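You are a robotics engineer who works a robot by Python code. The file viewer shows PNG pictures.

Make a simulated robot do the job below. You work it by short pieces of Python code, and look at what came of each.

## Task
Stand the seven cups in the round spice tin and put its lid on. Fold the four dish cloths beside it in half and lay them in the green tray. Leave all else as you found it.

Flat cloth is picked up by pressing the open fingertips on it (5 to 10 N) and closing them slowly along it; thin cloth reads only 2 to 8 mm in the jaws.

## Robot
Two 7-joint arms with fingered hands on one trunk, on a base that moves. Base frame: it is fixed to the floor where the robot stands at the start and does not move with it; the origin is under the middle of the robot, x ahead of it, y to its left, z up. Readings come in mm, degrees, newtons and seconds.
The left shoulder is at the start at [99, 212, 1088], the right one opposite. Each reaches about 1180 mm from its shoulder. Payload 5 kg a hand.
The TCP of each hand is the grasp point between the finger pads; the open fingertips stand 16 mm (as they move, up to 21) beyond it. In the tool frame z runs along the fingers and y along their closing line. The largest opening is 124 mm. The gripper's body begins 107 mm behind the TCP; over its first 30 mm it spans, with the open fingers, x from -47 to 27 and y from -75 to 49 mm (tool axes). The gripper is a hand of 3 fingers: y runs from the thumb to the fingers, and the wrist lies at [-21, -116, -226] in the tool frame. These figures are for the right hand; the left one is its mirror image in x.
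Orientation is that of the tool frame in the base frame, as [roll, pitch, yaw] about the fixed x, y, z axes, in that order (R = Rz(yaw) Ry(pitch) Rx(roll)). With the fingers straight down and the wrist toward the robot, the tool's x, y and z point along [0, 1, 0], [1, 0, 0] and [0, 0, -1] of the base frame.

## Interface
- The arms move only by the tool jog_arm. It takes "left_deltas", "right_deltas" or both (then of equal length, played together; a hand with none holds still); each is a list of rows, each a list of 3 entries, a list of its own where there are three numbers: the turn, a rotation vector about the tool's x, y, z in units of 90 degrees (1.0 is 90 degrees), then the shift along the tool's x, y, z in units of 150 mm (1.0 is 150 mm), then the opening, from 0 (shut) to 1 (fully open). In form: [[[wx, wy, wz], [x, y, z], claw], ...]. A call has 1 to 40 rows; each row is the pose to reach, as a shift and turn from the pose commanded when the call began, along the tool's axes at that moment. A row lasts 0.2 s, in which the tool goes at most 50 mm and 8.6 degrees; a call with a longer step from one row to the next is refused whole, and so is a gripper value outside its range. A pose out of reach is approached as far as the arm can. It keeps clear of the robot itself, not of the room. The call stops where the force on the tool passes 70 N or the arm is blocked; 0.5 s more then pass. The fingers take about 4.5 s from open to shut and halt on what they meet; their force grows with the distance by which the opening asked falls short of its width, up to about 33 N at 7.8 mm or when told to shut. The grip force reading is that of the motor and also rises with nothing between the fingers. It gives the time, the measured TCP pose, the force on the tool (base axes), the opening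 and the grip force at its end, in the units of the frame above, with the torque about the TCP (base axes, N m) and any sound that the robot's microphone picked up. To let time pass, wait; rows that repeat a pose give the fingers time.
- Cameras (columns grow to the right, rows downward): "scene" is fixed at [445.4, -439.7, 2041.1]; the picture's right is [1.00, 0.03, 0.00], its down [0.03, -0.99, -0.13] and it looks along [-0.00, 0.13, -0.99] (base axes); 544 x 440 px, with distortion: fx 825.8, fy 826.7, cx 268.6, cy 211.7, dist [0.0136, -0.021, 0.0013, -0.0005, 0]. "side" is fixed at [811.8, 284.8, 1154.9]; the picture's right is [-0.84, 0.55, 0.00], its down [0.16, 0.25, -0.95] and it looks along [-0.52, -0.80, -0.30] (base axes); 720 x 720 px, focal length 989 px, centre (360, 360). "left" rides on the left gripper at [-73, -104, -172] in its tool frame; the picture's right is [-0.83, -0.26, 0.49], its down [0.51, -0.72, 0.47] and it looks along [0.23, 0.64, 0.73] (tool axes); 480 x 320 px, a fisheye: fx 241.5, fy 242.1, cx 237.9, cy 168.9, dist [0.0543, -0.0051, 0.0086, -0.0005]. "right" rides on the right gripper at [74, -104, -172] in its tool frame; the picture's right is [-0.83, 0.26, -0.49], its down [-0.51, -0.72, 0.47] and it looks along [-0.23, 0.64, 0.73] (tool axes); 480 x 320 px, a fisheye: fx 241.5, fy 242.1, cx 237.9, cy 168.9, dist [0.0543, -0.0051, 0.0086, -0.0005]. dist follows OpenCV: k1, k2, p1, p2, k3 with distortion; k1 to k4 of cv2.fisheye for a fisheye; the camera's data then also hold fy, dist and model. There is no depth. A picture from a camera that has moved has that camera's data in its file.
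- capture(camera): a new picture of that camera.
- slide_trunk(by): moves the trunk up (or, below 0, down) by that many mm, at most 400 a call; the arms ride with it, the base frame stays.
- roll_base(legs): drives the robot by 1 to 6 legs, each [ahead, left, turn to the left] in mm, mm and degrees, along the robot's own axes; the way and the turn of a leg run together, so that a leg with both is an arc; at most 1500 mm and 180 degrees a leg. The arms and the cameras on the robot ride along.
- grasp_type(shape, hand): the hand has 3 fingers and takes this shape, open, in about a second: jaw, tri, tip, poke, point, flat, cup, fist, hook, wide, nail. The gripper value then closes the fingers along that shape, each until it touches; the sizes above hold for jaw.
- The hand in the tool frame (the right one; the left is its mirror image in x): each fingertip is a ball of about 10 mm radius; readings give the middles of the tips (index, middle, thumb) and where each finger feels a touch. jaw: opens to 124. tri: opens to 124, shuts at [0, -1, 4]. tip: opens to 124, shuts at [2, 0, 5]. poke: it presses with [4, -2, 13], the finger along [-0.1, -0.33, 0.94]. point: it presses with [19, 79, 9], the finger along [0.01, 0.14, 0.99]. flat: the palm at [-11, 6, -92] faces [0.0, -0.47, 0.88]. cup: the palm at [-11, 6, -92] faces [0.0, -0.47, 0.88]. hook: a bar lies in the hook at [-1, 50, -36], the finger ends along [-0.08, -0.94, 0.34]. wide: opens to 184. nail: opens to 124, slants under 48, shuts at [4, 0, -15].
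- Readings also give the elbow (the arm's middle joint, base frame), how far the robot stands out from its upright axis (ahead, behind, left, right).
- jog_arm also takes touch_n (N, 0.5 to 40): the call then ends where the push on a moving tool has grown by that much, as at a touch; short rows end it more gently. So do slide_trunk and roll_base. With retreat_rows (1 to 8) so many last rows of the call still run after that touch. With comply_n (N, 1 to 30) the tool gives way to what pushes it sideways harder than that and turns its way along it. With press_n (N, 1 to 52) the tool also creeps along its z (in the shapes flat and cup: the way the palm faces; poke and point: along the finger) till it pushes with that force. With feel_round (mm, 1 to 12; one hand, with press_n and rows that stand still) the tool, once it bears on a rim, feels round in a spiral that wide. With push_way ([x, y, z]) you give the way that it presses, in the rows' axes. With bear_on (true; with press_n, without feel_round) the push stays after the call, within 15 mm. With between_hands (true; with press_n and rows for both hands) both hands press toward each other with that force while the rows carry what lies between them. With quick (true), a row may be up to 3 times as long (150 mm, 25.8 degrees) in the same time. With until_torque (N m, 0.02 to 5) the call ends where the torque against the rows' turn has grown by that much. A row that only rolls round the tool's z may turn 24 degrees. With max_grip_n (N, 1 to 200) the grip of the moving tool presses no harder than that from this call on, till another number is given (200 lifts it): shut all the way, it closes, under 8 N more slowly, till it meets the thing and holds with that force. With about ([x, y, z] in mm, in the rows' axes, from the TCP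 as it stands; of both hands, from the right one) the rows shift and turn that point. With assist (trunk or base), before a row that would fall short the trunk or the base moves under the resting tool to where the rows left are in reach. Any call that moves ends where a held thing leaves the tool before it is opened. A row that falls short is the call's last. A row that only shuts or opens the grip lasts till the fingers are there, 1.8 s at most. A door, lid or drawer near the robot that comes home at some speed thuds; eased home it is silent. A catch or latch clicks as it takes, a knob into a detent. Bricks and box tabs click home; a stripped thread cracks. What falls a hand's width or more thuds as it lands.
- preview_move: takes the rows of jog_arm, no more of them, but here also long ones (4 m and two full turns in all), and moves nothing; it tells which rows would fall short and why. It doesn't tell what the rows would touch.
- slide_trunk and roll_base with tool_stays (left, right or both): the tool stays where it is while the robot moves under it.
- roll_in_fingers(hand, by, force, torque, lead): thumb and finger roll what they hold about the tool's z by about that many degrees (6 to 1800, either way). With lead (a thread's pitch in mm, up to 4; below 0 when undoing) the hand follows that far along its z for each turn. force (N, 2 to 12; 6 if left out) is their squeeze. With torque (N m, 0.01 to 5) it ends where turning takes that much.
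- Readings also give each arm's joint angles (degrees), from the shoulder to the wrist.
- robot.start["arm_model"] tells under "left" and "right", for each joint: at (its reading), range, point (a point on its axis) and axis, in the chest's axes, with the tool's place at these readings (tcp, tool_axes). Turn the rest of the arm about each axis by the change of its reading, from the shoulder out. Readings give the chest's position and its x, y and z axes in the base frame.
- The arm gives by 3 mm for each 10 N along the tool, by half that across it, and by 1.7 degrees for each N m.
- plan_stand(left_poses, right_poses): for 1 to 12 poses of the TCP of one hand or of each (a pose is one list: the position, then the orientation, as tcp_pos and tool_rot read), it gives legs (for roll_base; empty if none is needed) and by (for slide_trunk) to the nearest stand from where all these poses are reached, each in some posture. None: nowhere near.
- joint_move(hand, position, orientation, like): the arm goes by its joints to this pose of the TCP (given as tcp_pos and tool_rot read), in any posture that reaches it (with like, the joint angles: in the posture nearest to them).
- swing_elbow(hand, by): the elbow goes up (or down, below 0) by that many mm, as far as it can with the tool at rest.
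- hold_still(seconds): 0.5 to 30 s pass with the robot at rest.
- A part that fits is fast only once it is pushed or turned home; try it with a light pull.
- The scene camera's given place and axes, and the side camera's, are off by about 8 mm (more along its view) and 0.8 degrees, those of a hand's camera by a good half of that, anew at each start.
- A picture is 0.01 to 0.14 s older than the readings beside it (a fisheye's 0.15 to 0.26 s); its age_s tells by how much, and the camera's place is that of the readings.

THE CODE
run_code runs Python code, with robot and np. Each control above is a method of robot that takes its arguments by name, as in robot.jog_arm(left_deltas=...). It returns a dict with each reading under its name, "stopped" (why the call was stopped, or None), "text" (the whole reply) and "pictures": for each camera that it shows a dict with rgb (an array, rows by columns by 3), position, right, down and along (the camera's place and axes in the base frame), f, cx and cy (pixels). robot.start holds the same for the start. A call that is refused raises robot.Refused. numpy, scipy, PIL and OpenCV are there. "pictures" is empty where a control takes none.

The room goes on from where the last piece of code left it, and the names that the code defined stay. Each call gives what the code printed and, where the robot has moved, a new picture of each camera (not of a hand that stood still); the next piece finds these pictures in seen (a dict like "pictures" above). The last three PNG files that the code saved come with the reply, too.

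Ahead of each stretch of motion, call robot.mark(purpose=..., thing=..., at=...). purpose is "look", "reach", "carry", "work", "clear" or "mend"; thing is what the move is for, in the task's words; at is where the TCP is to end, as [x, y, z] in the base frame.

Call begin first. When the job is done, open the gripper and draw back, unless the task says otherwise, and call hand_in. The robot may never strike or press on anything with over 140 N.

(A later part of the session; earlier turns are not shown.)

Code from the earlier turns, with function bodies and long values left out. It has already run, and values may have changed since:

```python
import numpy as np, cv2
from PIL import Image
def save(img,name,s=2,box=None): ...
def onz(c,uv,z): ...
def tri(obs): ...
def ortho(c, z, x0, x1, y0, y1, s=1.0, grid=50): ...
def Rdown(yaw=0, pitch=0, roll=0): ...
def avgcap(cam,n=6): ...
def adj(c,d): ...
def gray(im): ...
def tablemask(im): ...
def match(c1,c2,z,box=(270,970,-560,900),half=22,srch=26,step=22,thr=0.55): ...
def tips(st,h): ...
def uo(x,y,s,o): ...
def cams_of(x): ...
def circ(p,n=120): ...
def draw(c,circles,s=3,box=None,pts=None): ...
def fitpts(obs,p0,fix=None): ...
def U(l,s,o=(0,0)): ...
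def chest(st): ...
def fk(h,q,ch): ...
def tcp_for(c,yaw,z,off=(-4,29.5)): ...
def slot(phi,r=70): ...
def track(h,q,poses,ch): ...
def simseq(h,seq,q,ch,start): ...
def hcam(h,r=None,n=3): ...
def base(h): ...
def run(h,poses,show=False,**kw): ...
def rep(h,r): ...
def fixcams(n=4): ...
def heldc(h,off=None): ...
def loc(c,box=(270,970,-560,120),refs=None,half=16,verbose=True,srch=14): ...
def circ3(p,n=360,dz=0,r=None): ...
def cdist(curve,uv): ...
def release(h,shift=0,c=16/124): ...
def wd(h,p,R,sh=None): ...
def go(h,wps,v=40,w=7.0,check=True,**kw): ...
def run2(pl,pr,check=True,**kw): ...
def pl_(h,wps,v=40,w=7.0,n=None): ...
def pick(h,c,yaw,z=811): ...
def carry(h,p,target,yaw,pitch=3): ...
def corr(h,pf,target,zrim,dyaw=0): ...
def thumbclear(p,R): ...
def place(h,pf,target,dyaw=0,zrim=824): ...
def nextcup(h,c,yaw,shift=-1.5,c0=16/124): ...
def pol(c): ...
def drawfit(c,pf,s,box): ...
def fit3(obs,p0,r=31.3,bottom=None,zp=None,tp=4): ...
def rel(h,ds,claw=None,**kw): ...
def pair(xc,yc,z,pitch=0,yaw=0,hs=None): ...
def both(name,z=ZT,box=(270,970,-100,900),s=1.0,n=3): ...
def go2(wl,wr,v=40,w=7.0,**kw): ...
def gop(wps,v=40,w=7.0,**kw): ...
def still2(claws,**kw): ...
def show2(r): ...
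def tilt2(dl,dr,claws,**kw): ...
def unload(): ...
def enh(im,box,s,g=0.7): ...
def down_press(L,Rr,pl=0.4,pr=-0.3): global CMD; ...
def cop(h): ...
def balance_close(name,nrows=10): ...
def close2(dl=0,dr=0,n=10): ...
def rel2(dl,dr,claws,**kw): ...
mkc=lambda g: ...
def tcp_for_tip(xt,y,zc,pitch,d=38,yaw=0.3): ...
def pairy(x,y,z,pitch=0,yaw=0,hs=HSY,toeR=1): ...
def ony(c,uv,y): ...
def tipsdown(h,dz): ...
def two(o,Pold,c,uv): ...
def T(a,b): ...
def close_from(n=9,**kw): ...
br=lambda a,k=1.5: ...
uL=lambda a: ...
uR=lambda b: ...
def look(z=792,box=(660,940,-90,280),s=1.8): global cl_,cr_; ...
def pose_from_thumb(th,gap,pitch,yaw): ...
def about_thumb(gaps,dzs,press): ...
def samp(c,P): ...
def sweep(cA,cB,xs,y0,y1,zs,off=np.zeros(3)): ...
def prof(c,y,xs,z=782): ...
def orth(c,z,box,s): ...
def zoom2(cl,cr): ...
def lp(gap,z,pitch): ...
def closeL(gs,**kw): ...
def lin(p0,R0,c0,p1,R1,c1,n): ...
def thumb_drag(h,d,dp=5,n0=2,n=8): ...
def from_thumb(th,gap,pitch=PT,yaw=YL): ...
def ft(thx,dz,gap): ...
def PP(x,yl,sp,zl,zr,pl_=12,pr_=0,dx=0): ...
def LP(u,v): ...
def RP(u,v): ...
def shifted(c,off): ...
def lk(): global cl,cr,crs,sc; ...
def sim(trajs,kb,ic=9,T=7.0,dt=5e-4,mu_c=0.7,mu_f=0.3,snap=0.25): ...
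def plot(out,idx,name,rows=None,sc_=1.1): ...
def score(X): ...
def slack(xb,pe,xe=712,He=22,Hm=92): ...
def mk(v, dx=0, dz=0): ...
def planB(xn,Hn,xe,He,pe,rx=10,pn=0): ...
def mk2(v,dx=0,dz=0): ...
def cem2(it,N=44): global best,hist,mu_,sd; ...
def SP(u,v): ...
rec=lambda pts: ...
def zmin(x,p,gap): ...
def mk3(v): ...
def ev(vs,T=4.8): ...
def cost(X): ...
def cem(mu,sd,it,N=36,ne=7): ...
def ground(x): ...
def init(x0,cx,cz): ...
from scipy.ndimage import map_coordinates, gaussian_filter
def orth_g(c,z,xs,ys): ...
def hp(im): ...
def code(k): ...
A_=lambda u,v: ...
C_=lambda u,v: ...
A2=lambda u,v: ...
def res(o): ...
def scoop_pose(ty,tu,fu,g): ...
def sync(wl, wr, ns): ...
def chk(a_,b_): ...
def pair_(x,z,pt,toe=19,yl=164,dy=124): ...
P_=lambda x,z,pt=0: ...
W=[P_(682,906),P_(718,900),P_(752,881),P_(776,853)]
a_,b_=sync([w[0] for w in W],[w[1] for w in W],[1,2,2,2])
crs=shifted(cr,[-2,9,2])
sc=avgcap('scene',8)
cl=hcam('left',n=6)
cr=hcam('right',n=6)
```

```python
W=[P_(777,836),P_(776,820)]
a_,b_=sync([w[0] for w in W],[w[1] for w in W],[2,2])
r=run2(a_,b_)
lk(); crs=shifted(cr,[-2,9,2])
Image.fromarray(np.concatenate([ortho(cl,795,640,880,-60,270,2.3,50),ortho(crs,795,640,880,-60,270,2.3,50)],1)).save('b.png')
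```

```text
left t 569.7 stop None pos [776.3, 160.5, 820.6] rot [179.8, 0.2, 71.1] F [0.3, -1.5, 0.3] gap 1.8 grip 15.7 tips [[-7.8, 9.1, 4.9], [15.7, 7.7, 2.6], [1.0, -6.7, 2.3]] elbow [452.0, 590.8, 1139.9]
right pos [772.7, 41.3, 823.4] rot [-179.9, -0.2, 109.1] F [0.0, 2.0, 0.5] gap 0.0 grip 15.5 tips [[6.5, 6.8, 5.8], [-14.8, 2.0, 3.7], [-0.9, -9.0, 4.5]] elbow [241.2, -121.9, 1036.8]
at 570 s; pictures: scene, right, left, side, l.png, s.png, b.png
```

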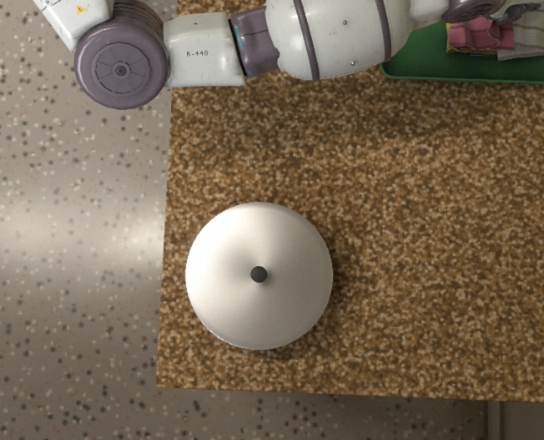

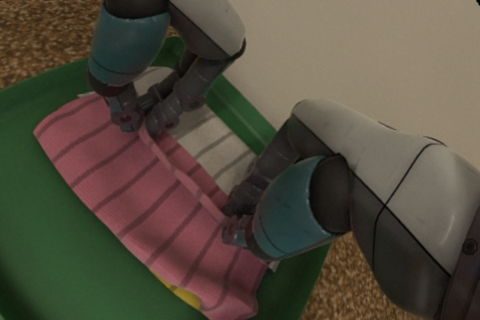

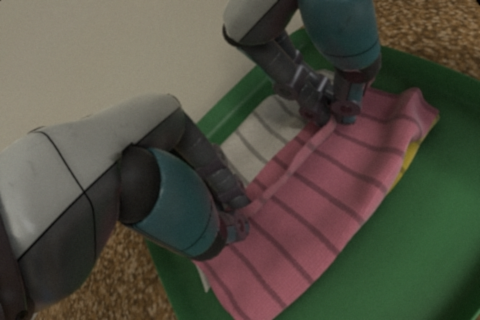

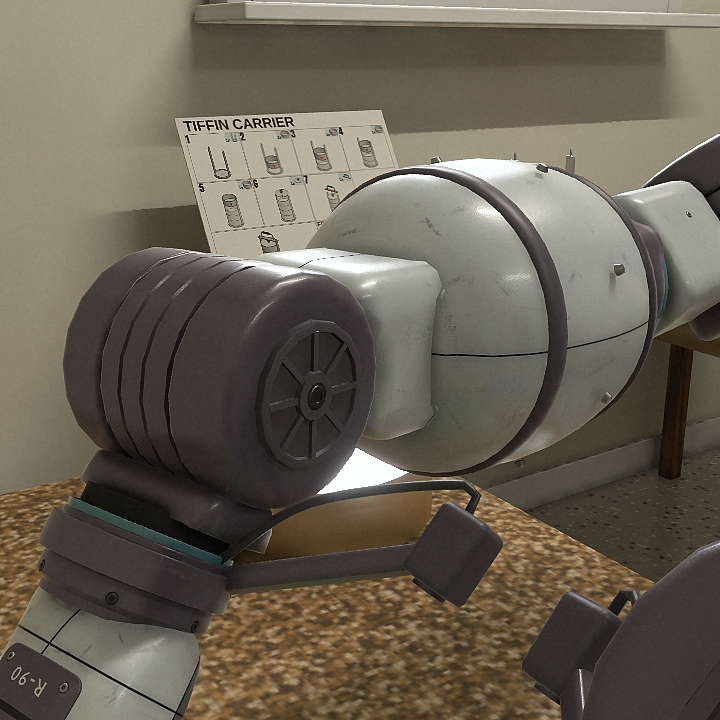

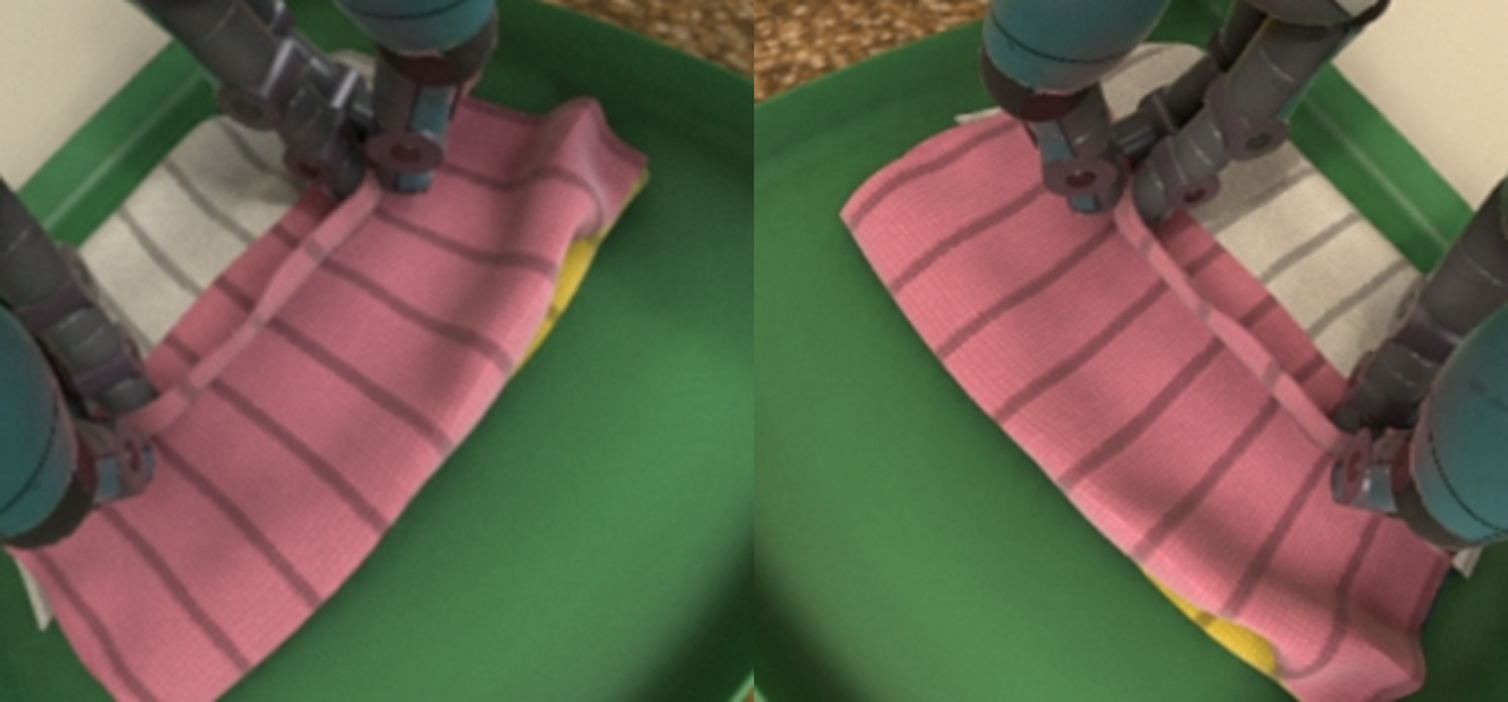

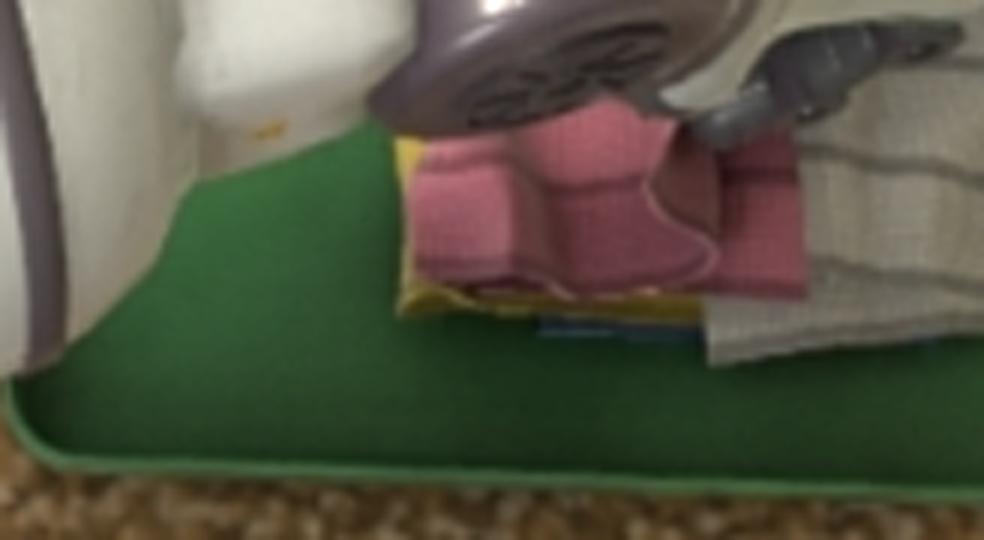

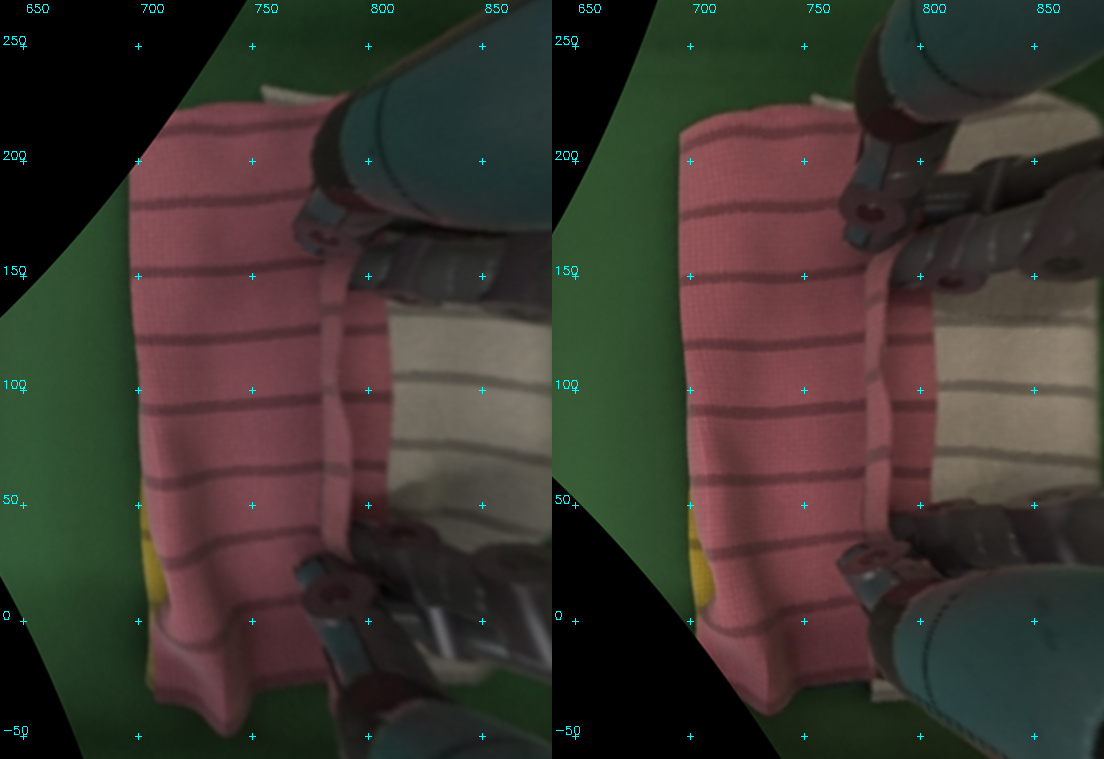

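```python
def hmap(cl,crs,ys_,x0=680,x1=815,dx=8,thr=0.7):
    xs=np.arange(640,900,1.); ys=np.arange(-50,255,1.); zs=np.arange(774,832,1.); C=[]
    for z in zs:
        a=hp(orth_g(cl,z,xs,ys)); b=hp(orth_g(crs,z,xs,ys)); s=(7,2.5)
        C.append(gaussian_filter(a*b,s)/np.sqrt(gaussian_filter(a*a,s)*gaussian_filter(b*b,s)+1e-9))
    C=np.array(C); Z=zs[C.argmax(0)]; M=C.max(0)
    print('x   ',' '.join('%4d'%x for x in range(x0,x1,dx)))
    for y in ys_: print('%4d'%y,' '.join('%4d'%(Z[int(y+50),x-640]-783) if M[int(y+50),x-640]>thr else '   .' for x in range(x0,x1,dx)))
cl=hcam('left',n=6); cr=hcam('right',n=6); crs=shifted(cr,[-2,9,2])
hmap(cl,crs,[212,182,152,122,95,65,33,4,-24],690,850)
```

```text
x     690  698  706  714  722  730  738  746  754  762  770  778  786  794  802  810  818  826  834  842
 212    .    .    .    .    8    7    7    8    8    6    4    .    .    .    .    .    .    .    .    .
 182    .    .    0    3    5    5    4    3    2    1   -2    .    .    .    .    .    .    .    .    .
 152    .    .    2    4    4    3    1    0    0    0    0    0    .    .    .    .    .    .    .    .
 122    .    .    6    6    5    3    2    1    1    1    1    1    .    .   -1   -2    .   -3   -3   -4
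  95    .    .   12   10    7    4    2    2    3    4    3    3    .    .   -1   -1   -4   -1   -2   -2
  65    .    .   16   17   12    6    3    2    3    4    5    3    .    .    2   -1    .   -1    2   -1
  33    .    .    .   25   20   12    6    5    5    5    .    .    .    .    .    .    .    .    .    .
   4    .    .    .   28   32    .    .   11    9   10    8    .    .    .    .    .    .    .    .    .
 -24    .    .    .    .   22   42    .    .   18   18   16    .    .    .    .    .    .    .    .    .
at 570 s; pictures: none, as the robot has not moved
```

```python
robot.mark(purpose='clear',thing='pink dish cloth: let go of the folded edge',at=[800,165,865])
out=[]
for h,dyy in(('left',6),('right',-10)):
    p,R=base(h); f=R.apply([0,1,0]); g=28/124
    ps=lin(p,R,0.03,p+f*16+[0,0,-1],R,g,5)+lin(p+f*16+[0,0,-1],R,g,p+f*16+[10,dyy,42],R,g,5)
    out.append(ps)
chk(*out)
r=run2(*out)
lk(); crs=shifted(cr,[-2,9,2])
Image.fromarray(np.concatenate([ortho(cl,795,640,880,-60,270,2.3,50),ortho(crs,795,640,880,-60,270,2.3,50)],1)).save('b.png')
```

```text
holds [128, 126, 123, 121, 119, 122, 125, 129, 133, 135]
cams [57, 54, 52, 49, 48, 50, 54, 58, 61, 64]
left t 572.3 stop None pos [801.0, 161.1, 861.7] rot [179.9, 0.2, 71.1] F [0.3, -0.1, -0.1] gap 28.1 grip 0.0 tips [[-7.5, 23.6, 5.6], [16.4, 22.5, 5.0], [-0.1, -25.1, 3.3]] elbow [459.8, 586.0, 1164.1]
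right pos [798.0, 36.0, 864.4] rot [-179.8, -0.1, 109.2] F [0.0, 0.5, -0.1] gap 29.1 grip 0.0 tips [[7.7, 23.3, 3.8], [-16.7, 24.2, 4.8], [0.0, -24.8, 2.5]] elbow [265.1, -117.1, 1052.8]
at 572 s; pictures: scene, right, left, side, l.png, s.png, b.png
```

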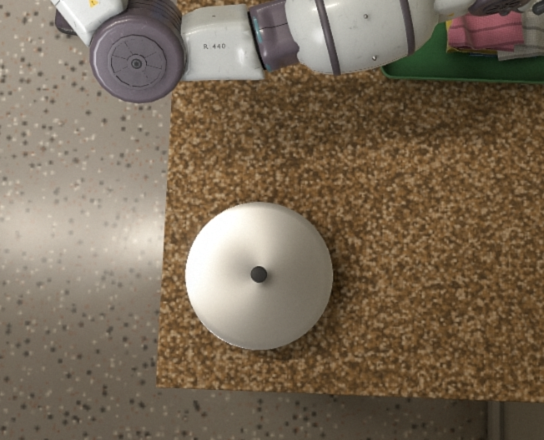

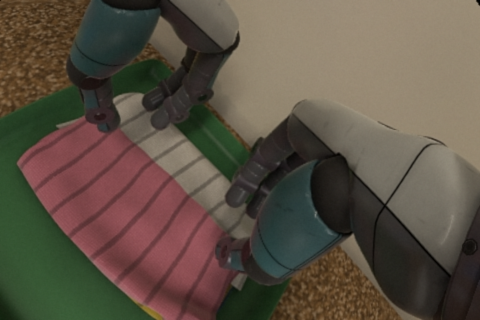

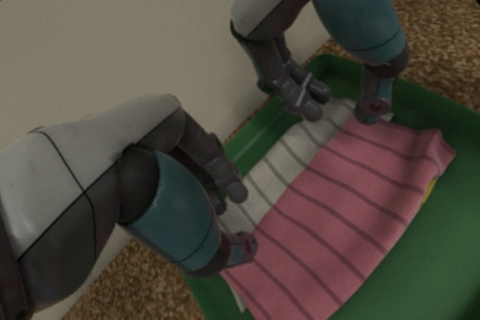

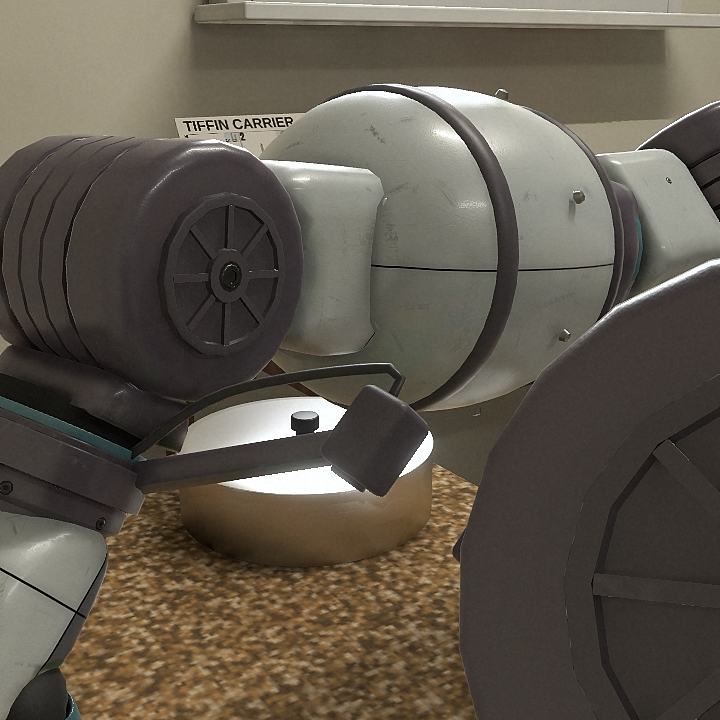

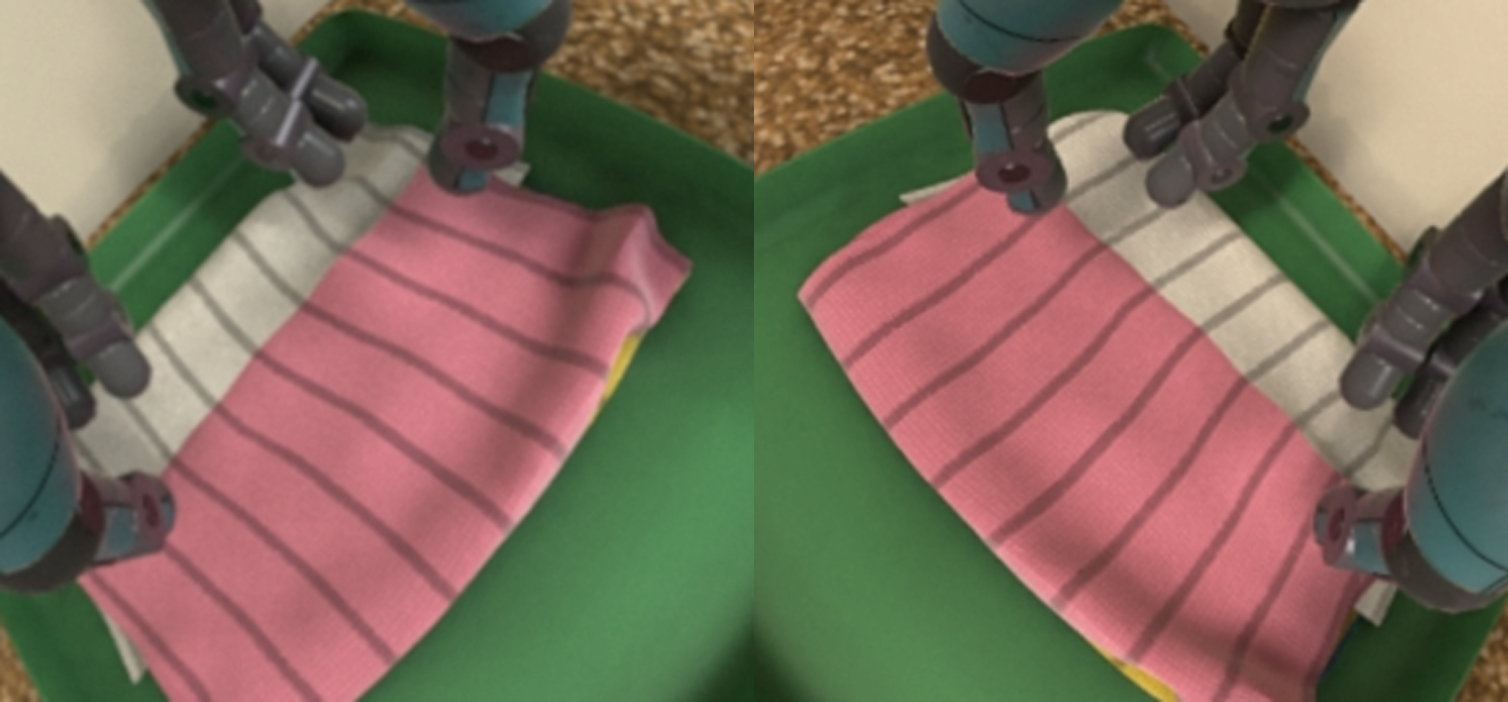

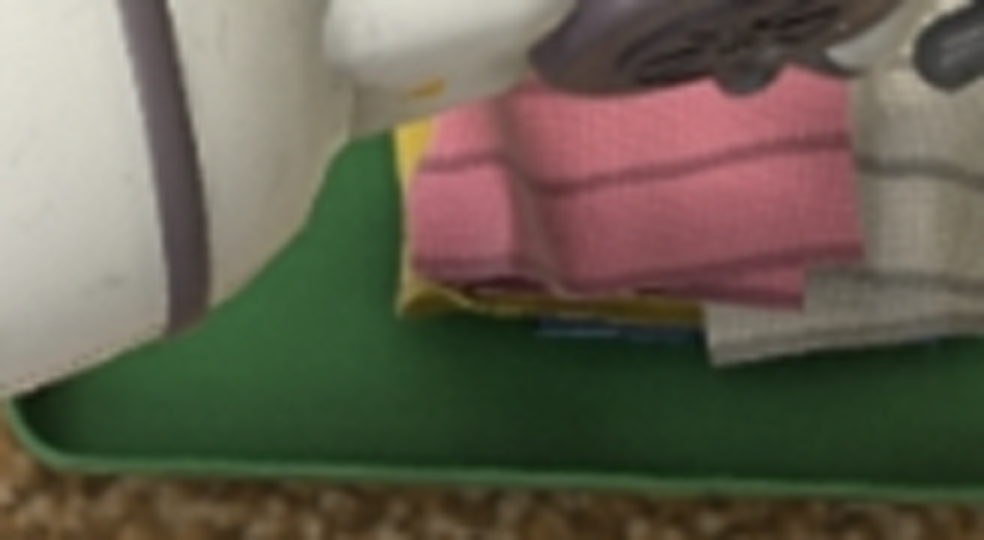

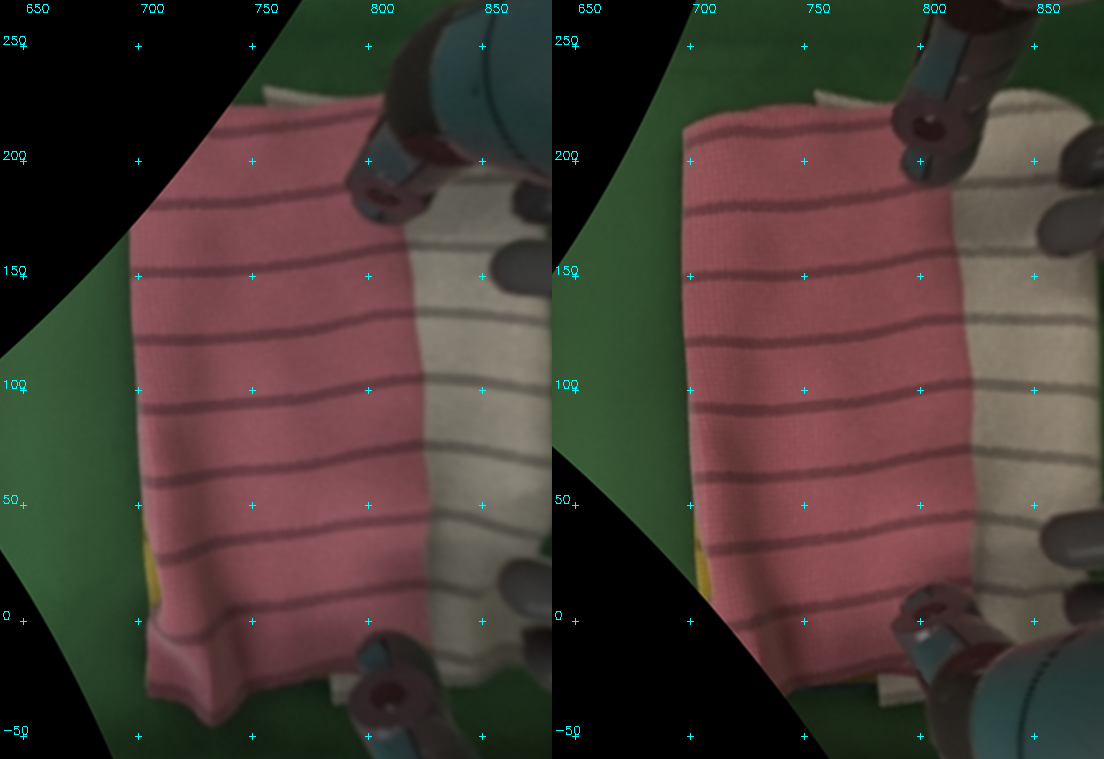

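```python
g=6/124
wl=[((765,200,890),Rdown(-12,0),0.25),((745,212,900),Rdown(-8,0),0.25),((738,216,904),Rdown(-6,0),0.25)]
wr=[((757,9,836),Rdown(10,0),g),((744,6,823),Rdown(6,0),g),((706,5,821),Rdown(4,0),g)]
a_,b_=sync(wl,wr,[4,2,5]); chk(a_,b_)
robot.mark(purpose='work',thing='pink dish cloth: smooth the fold',at=[706,5,821])
r=run2(a_,b_)
lk(); crs=shifted(cr,[-2,9,2])
```

```text
holds [142, 157, 176, 194, 210, 221, 229, 231, 233, 235, 236, 238, 238]
cams [67, 76, 88, 101, 112, 119, 123, 124, 125, 126, 127, 128, 129]
left t 575.3 stop None pos [737.8, 215.2, 903.7] rot [179.8, 0.3, 83.8] F [0.3, -0.1, -0.2] gap 31.2 grip 0.0 tips [[-7.8, 25.6, 4.7], [16.7, 25.1, 5.6], [0.2, -26.7, 3.4]] elbow [460.1, 658.9, 1172.0]
right pos [706.1, 4.9, 820.9] rot [-179.8, -0.1, 94.1] F [0.0, 0.4, 0.0] gap 6.5 grip 0.1 tips [[8.8, 12.0, 5.8], [-15.4, 11.7, 4.9], [-0.6, -12.8, 2.2]] elbow [171.0, -161.0, 1032.9]
at 575 s; pictures: scene, right, left, side, l.png, s.png
```

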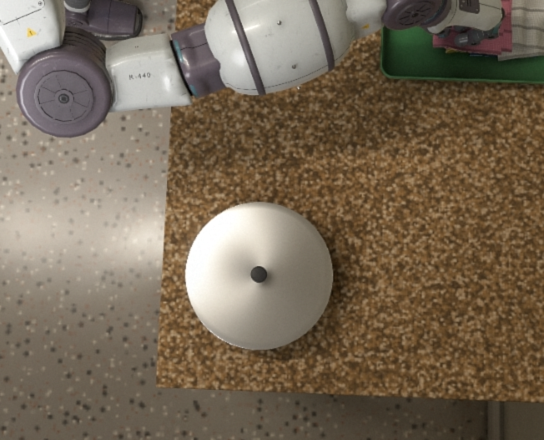

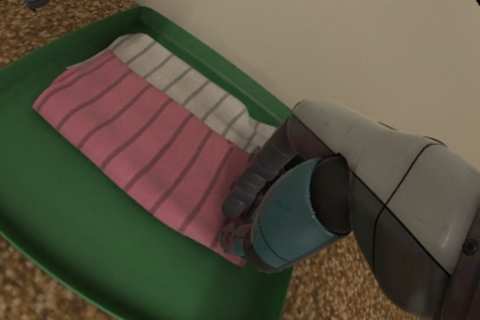

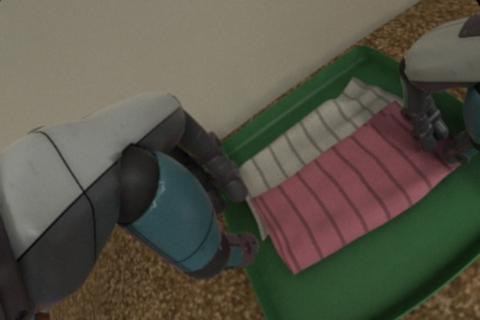

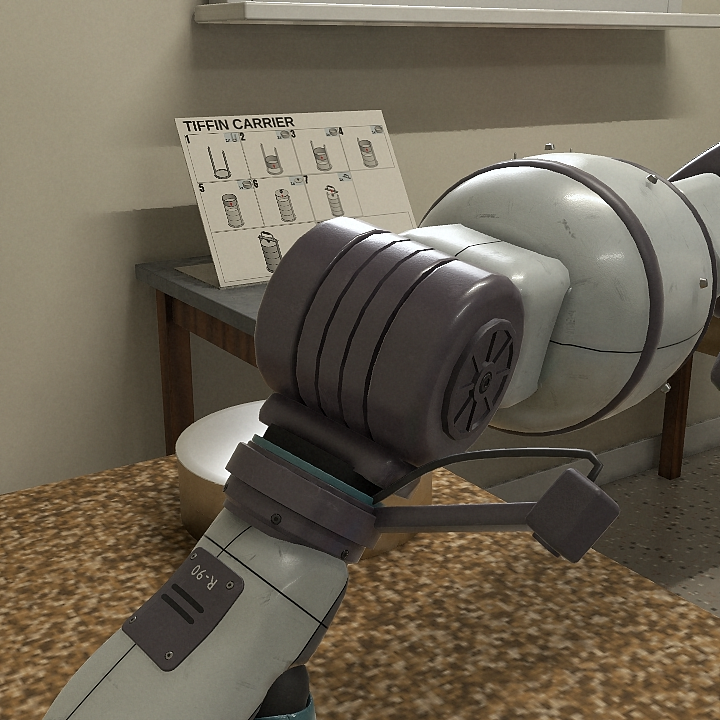

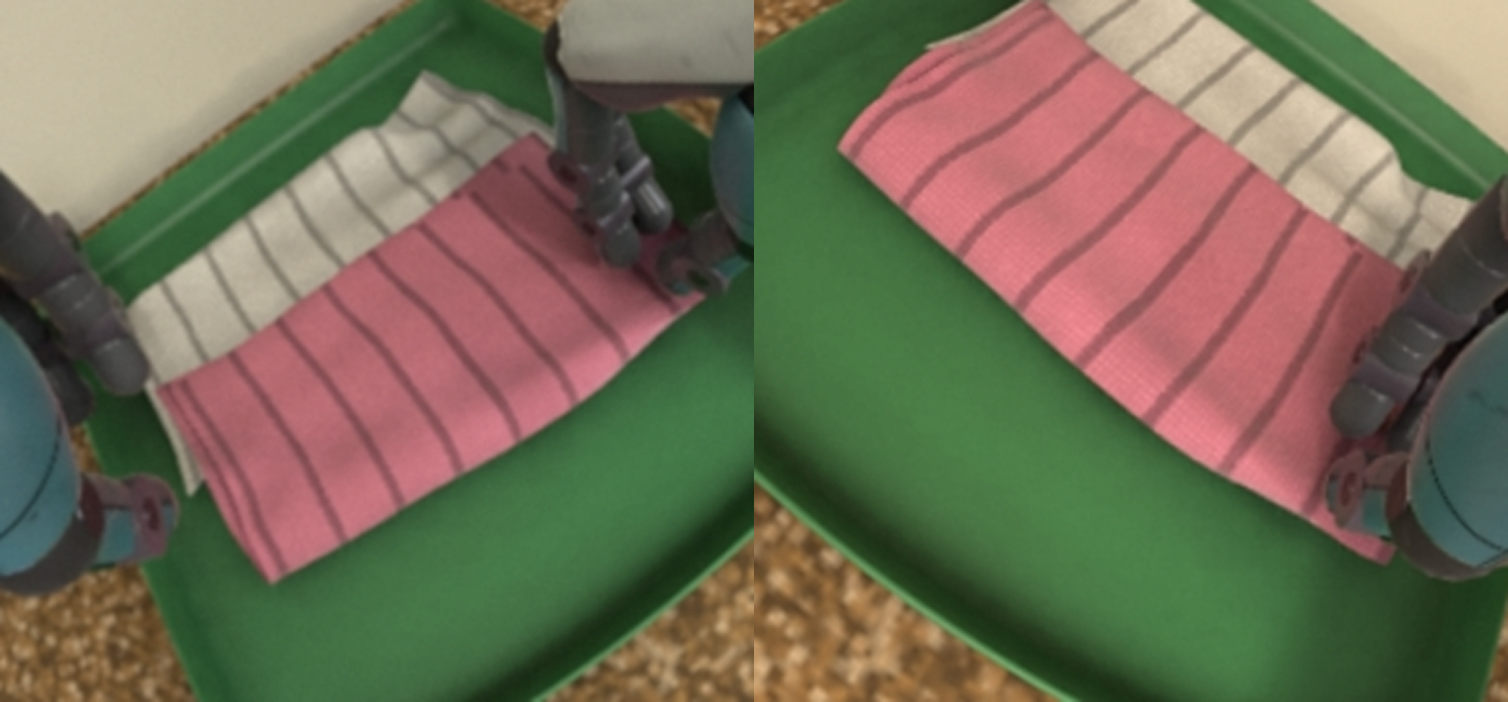

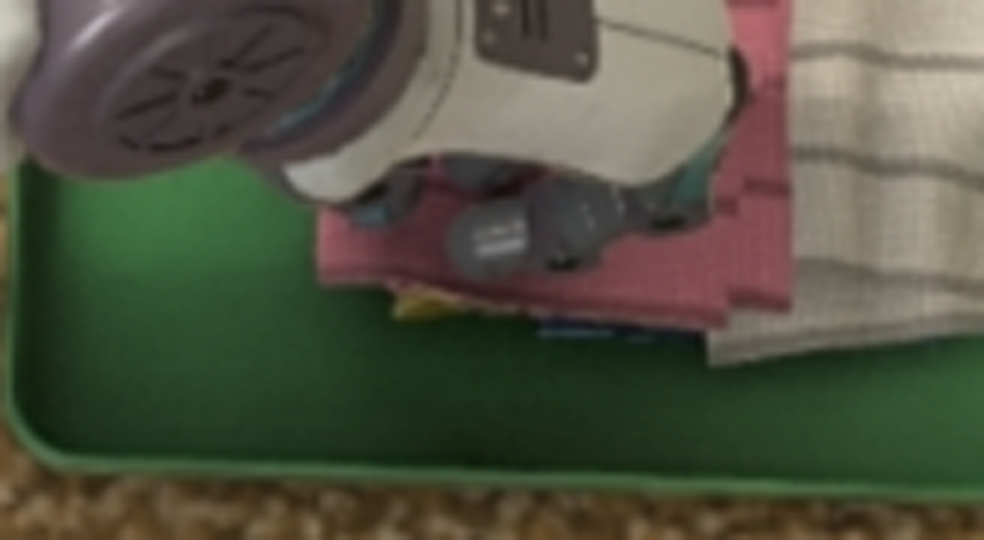

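```python
robot.mark(purpose='clear',thing='pink dish cloth',at=[720,-10,905])
r=go('right',[((713,5,828),Rdown(4,0),g,8),((722,-10,905),Rdown(5,0),0.3,25)],v=20,w=6)
lk(); crs=shifted(cr,[-1,9,2])
Image.fromarray(np.concatenate([ortho(cl,793,640,930,-70,270,2.3,50),ortho(crs,793,640,930,-70,270,2.3,50)],1)).save('b.png')
hmap(cl,crs,[212,182,152,122,92,62,32,2,-24],686,885,dx=10)
```

```text
right t 577.1 stop None pos [722.2, -10.4, 905.4] rot [-179.9, -0.1, 95.3] F [0.2, 0.5, 0.0] gap 37.2 grip 0.0 tips [[8.2, 28.4, 4.6], [-15.3, 28.0, 4.0], [-0.1, -29.2, 3.0]] elbow [192.0, -174.9, 1063.2]
x     686  696  706  716  726  736  746  756  766  776  786  796  806  816  826  836  846  856  866  876
 212    .    5   10   11   14   16   18    .    .    .    .    9    9   38   38   35    .    .    .    .
 182    .    2    9   12   12   10    8    7    7    7    7    8    8    6    7   10   13   17   22    .
 152    .    4   10   11    9    6    5    6    6    6    7    8    7    4    4    6    8   13   20    .
 122    5    4    9    9    7    5    5    6    6    6    5    6    6    4    4    4    5    8   15   15
  92    3    6    8    5    3    3    4    6    7    6    5    5    6    5    5    4    4    6   14   13
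  62    3    7    7    3    2    3    4    6    6    5    5    6    7    5    7    5    3    6   13   14
  32    6   11    8    5    6    6    6    6    7    9   10   11    9    8    9    5    7   10    .   15
   2   16   16   14   13   14   13    9    8    9   11   12   12   11   12   10    7   10    .    2    0
 -24   23   25   23   21   20   17   13   11   11   11    8    6    7    .    .   16   11    .    .    .
at 577 s; pictures: scene, right, side, l.png, s.png, b.png
```

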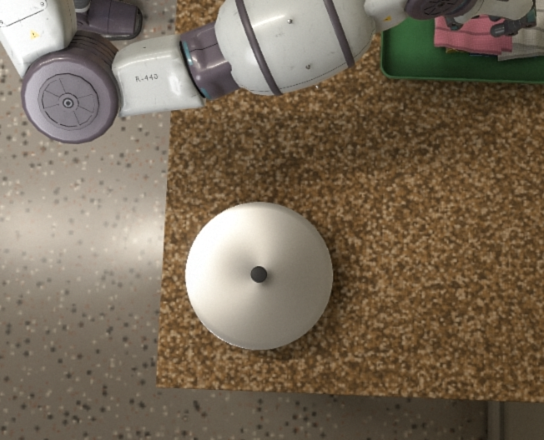

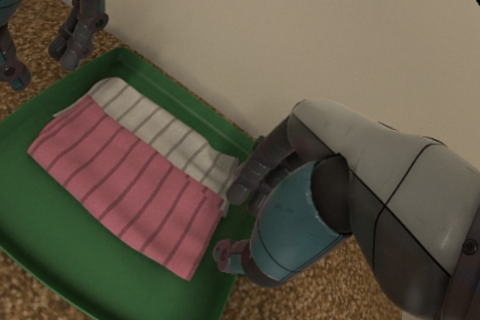

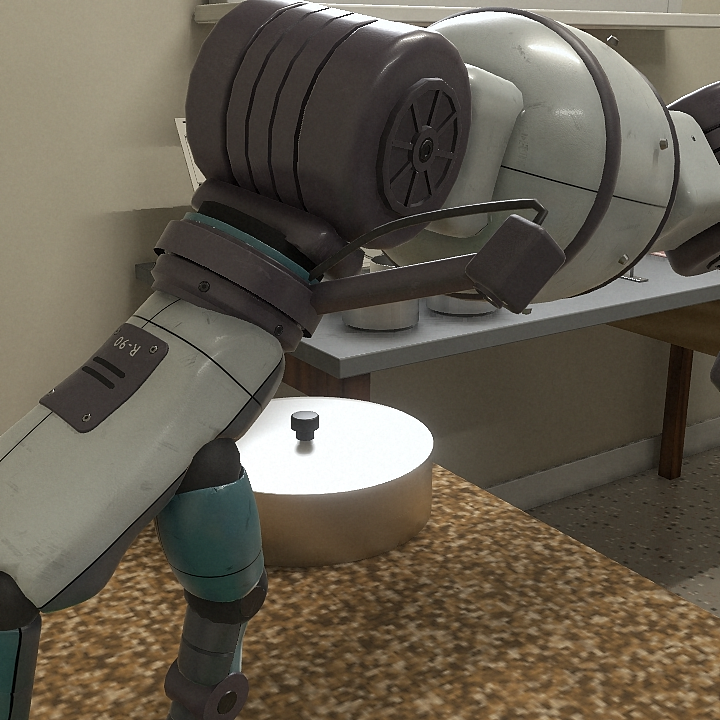

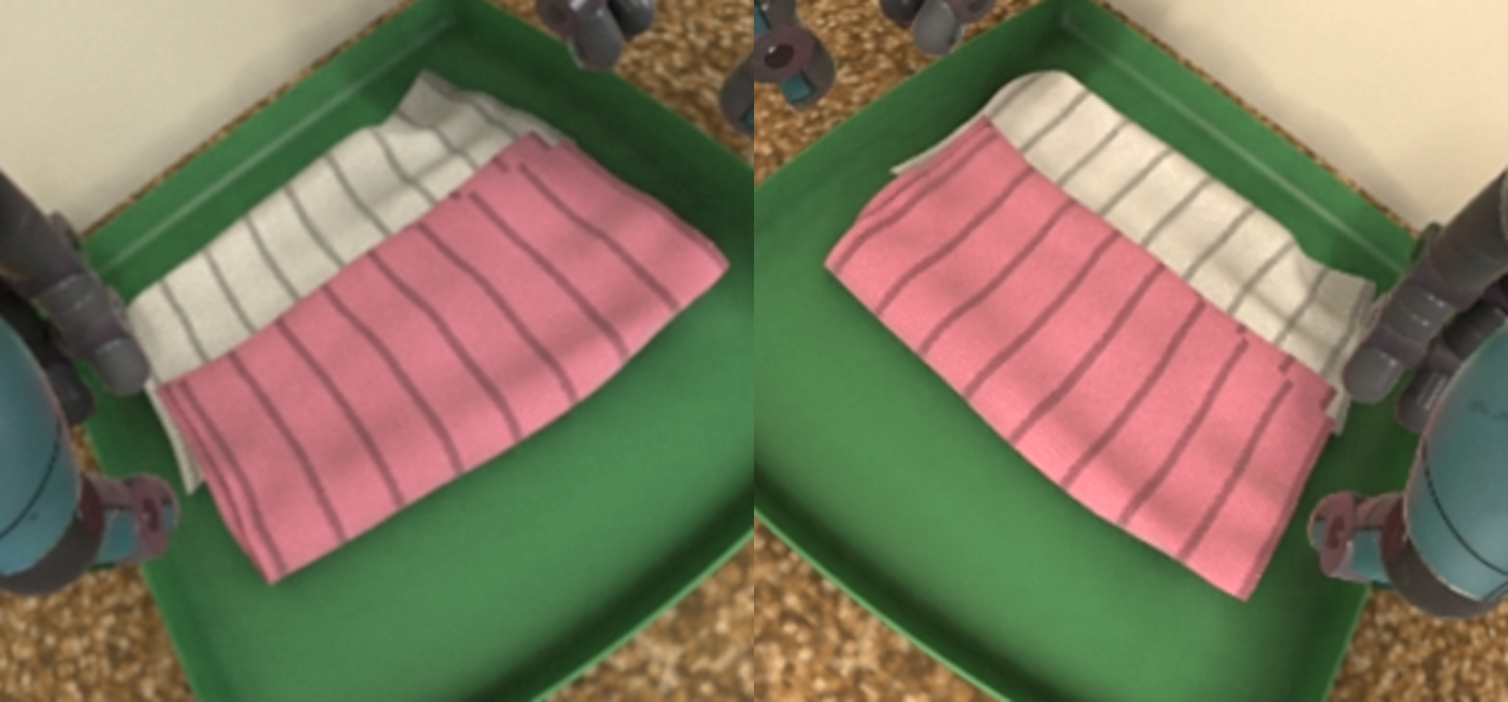

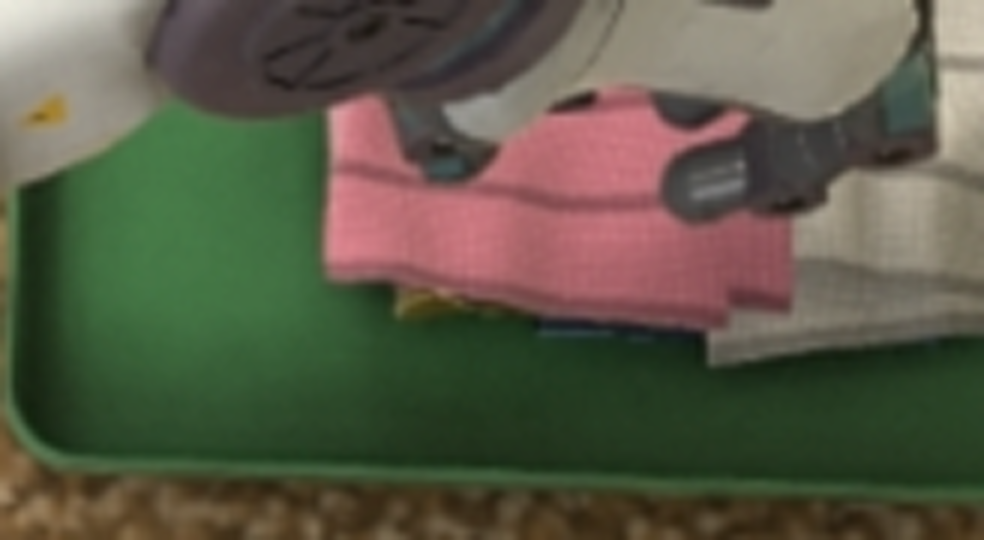

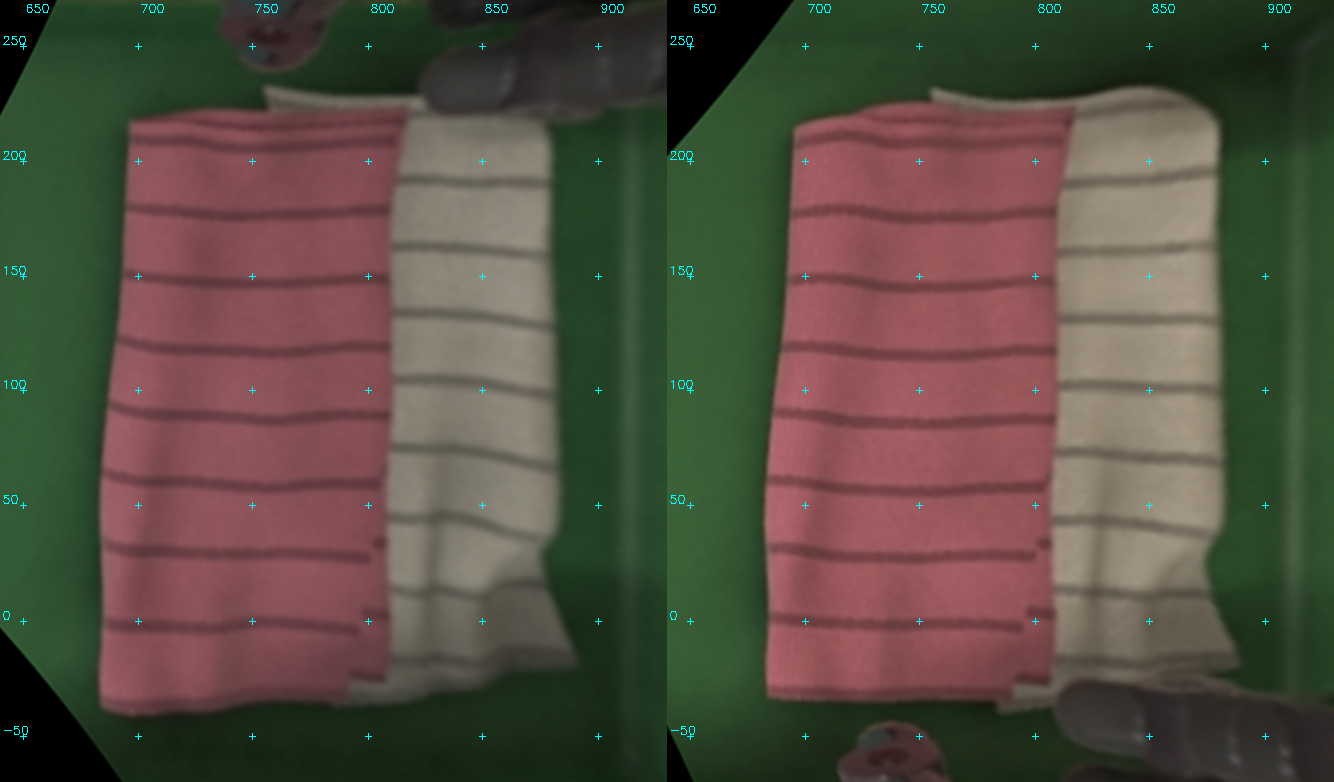

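```python
robot.mark(purpose='clear',thing='dish cloths and green tray',at=[560,300,975])
wl=[((560,300,975),Rdown(-5,5),1.0)]
wr=[((560,0,975),Rdown(5,5),1.0)]
a_,b_=sync(wl,wr,[13]); 
r=run2(a_,b_)
cl=hcam('left',n=4); cr=hcam('right',n=4); crs=shifted(cr,[0,9,2])
Image.fromarray(np.concatenate([ortho(cl,793,560,960,-120,310,1.7,50),ortho(crs,793,560,960,-120,310,1.7,50)],1)).save('b.png')
sd=avgcap('side',3); save(sd['rgb'],'sd.png',3,(150,380,460,590))
```

```text
left t 580.6 stop None pos [559.3, 299.8, 973.9] rot [175.2, 0.3, 85.2] F [0.4, 0.0, 0.1] gap 108.5 grip 0.1 tips [[-9.0, 64.2, 5.2], [15.9, 64.1, 5.2], [-0.7, -65.8, 3.2]] elbow [432.1, 775.9, 1182.1]
right pos [560.5, 0.1, 975.5] rot [175.3, 0.0, 95.1] F [0.0, 0.5, 0.2] gap 115.6 grip 0.1 tips [[8.6, 66.6, 5.9], [-16.4, 68.6, 5.0], [0.4, -68.6, 3.0]] elbow [53.0, -264.9, 1156.0]
at 583 s; pictures: scene, right, left, side, b.png, sd.png
```

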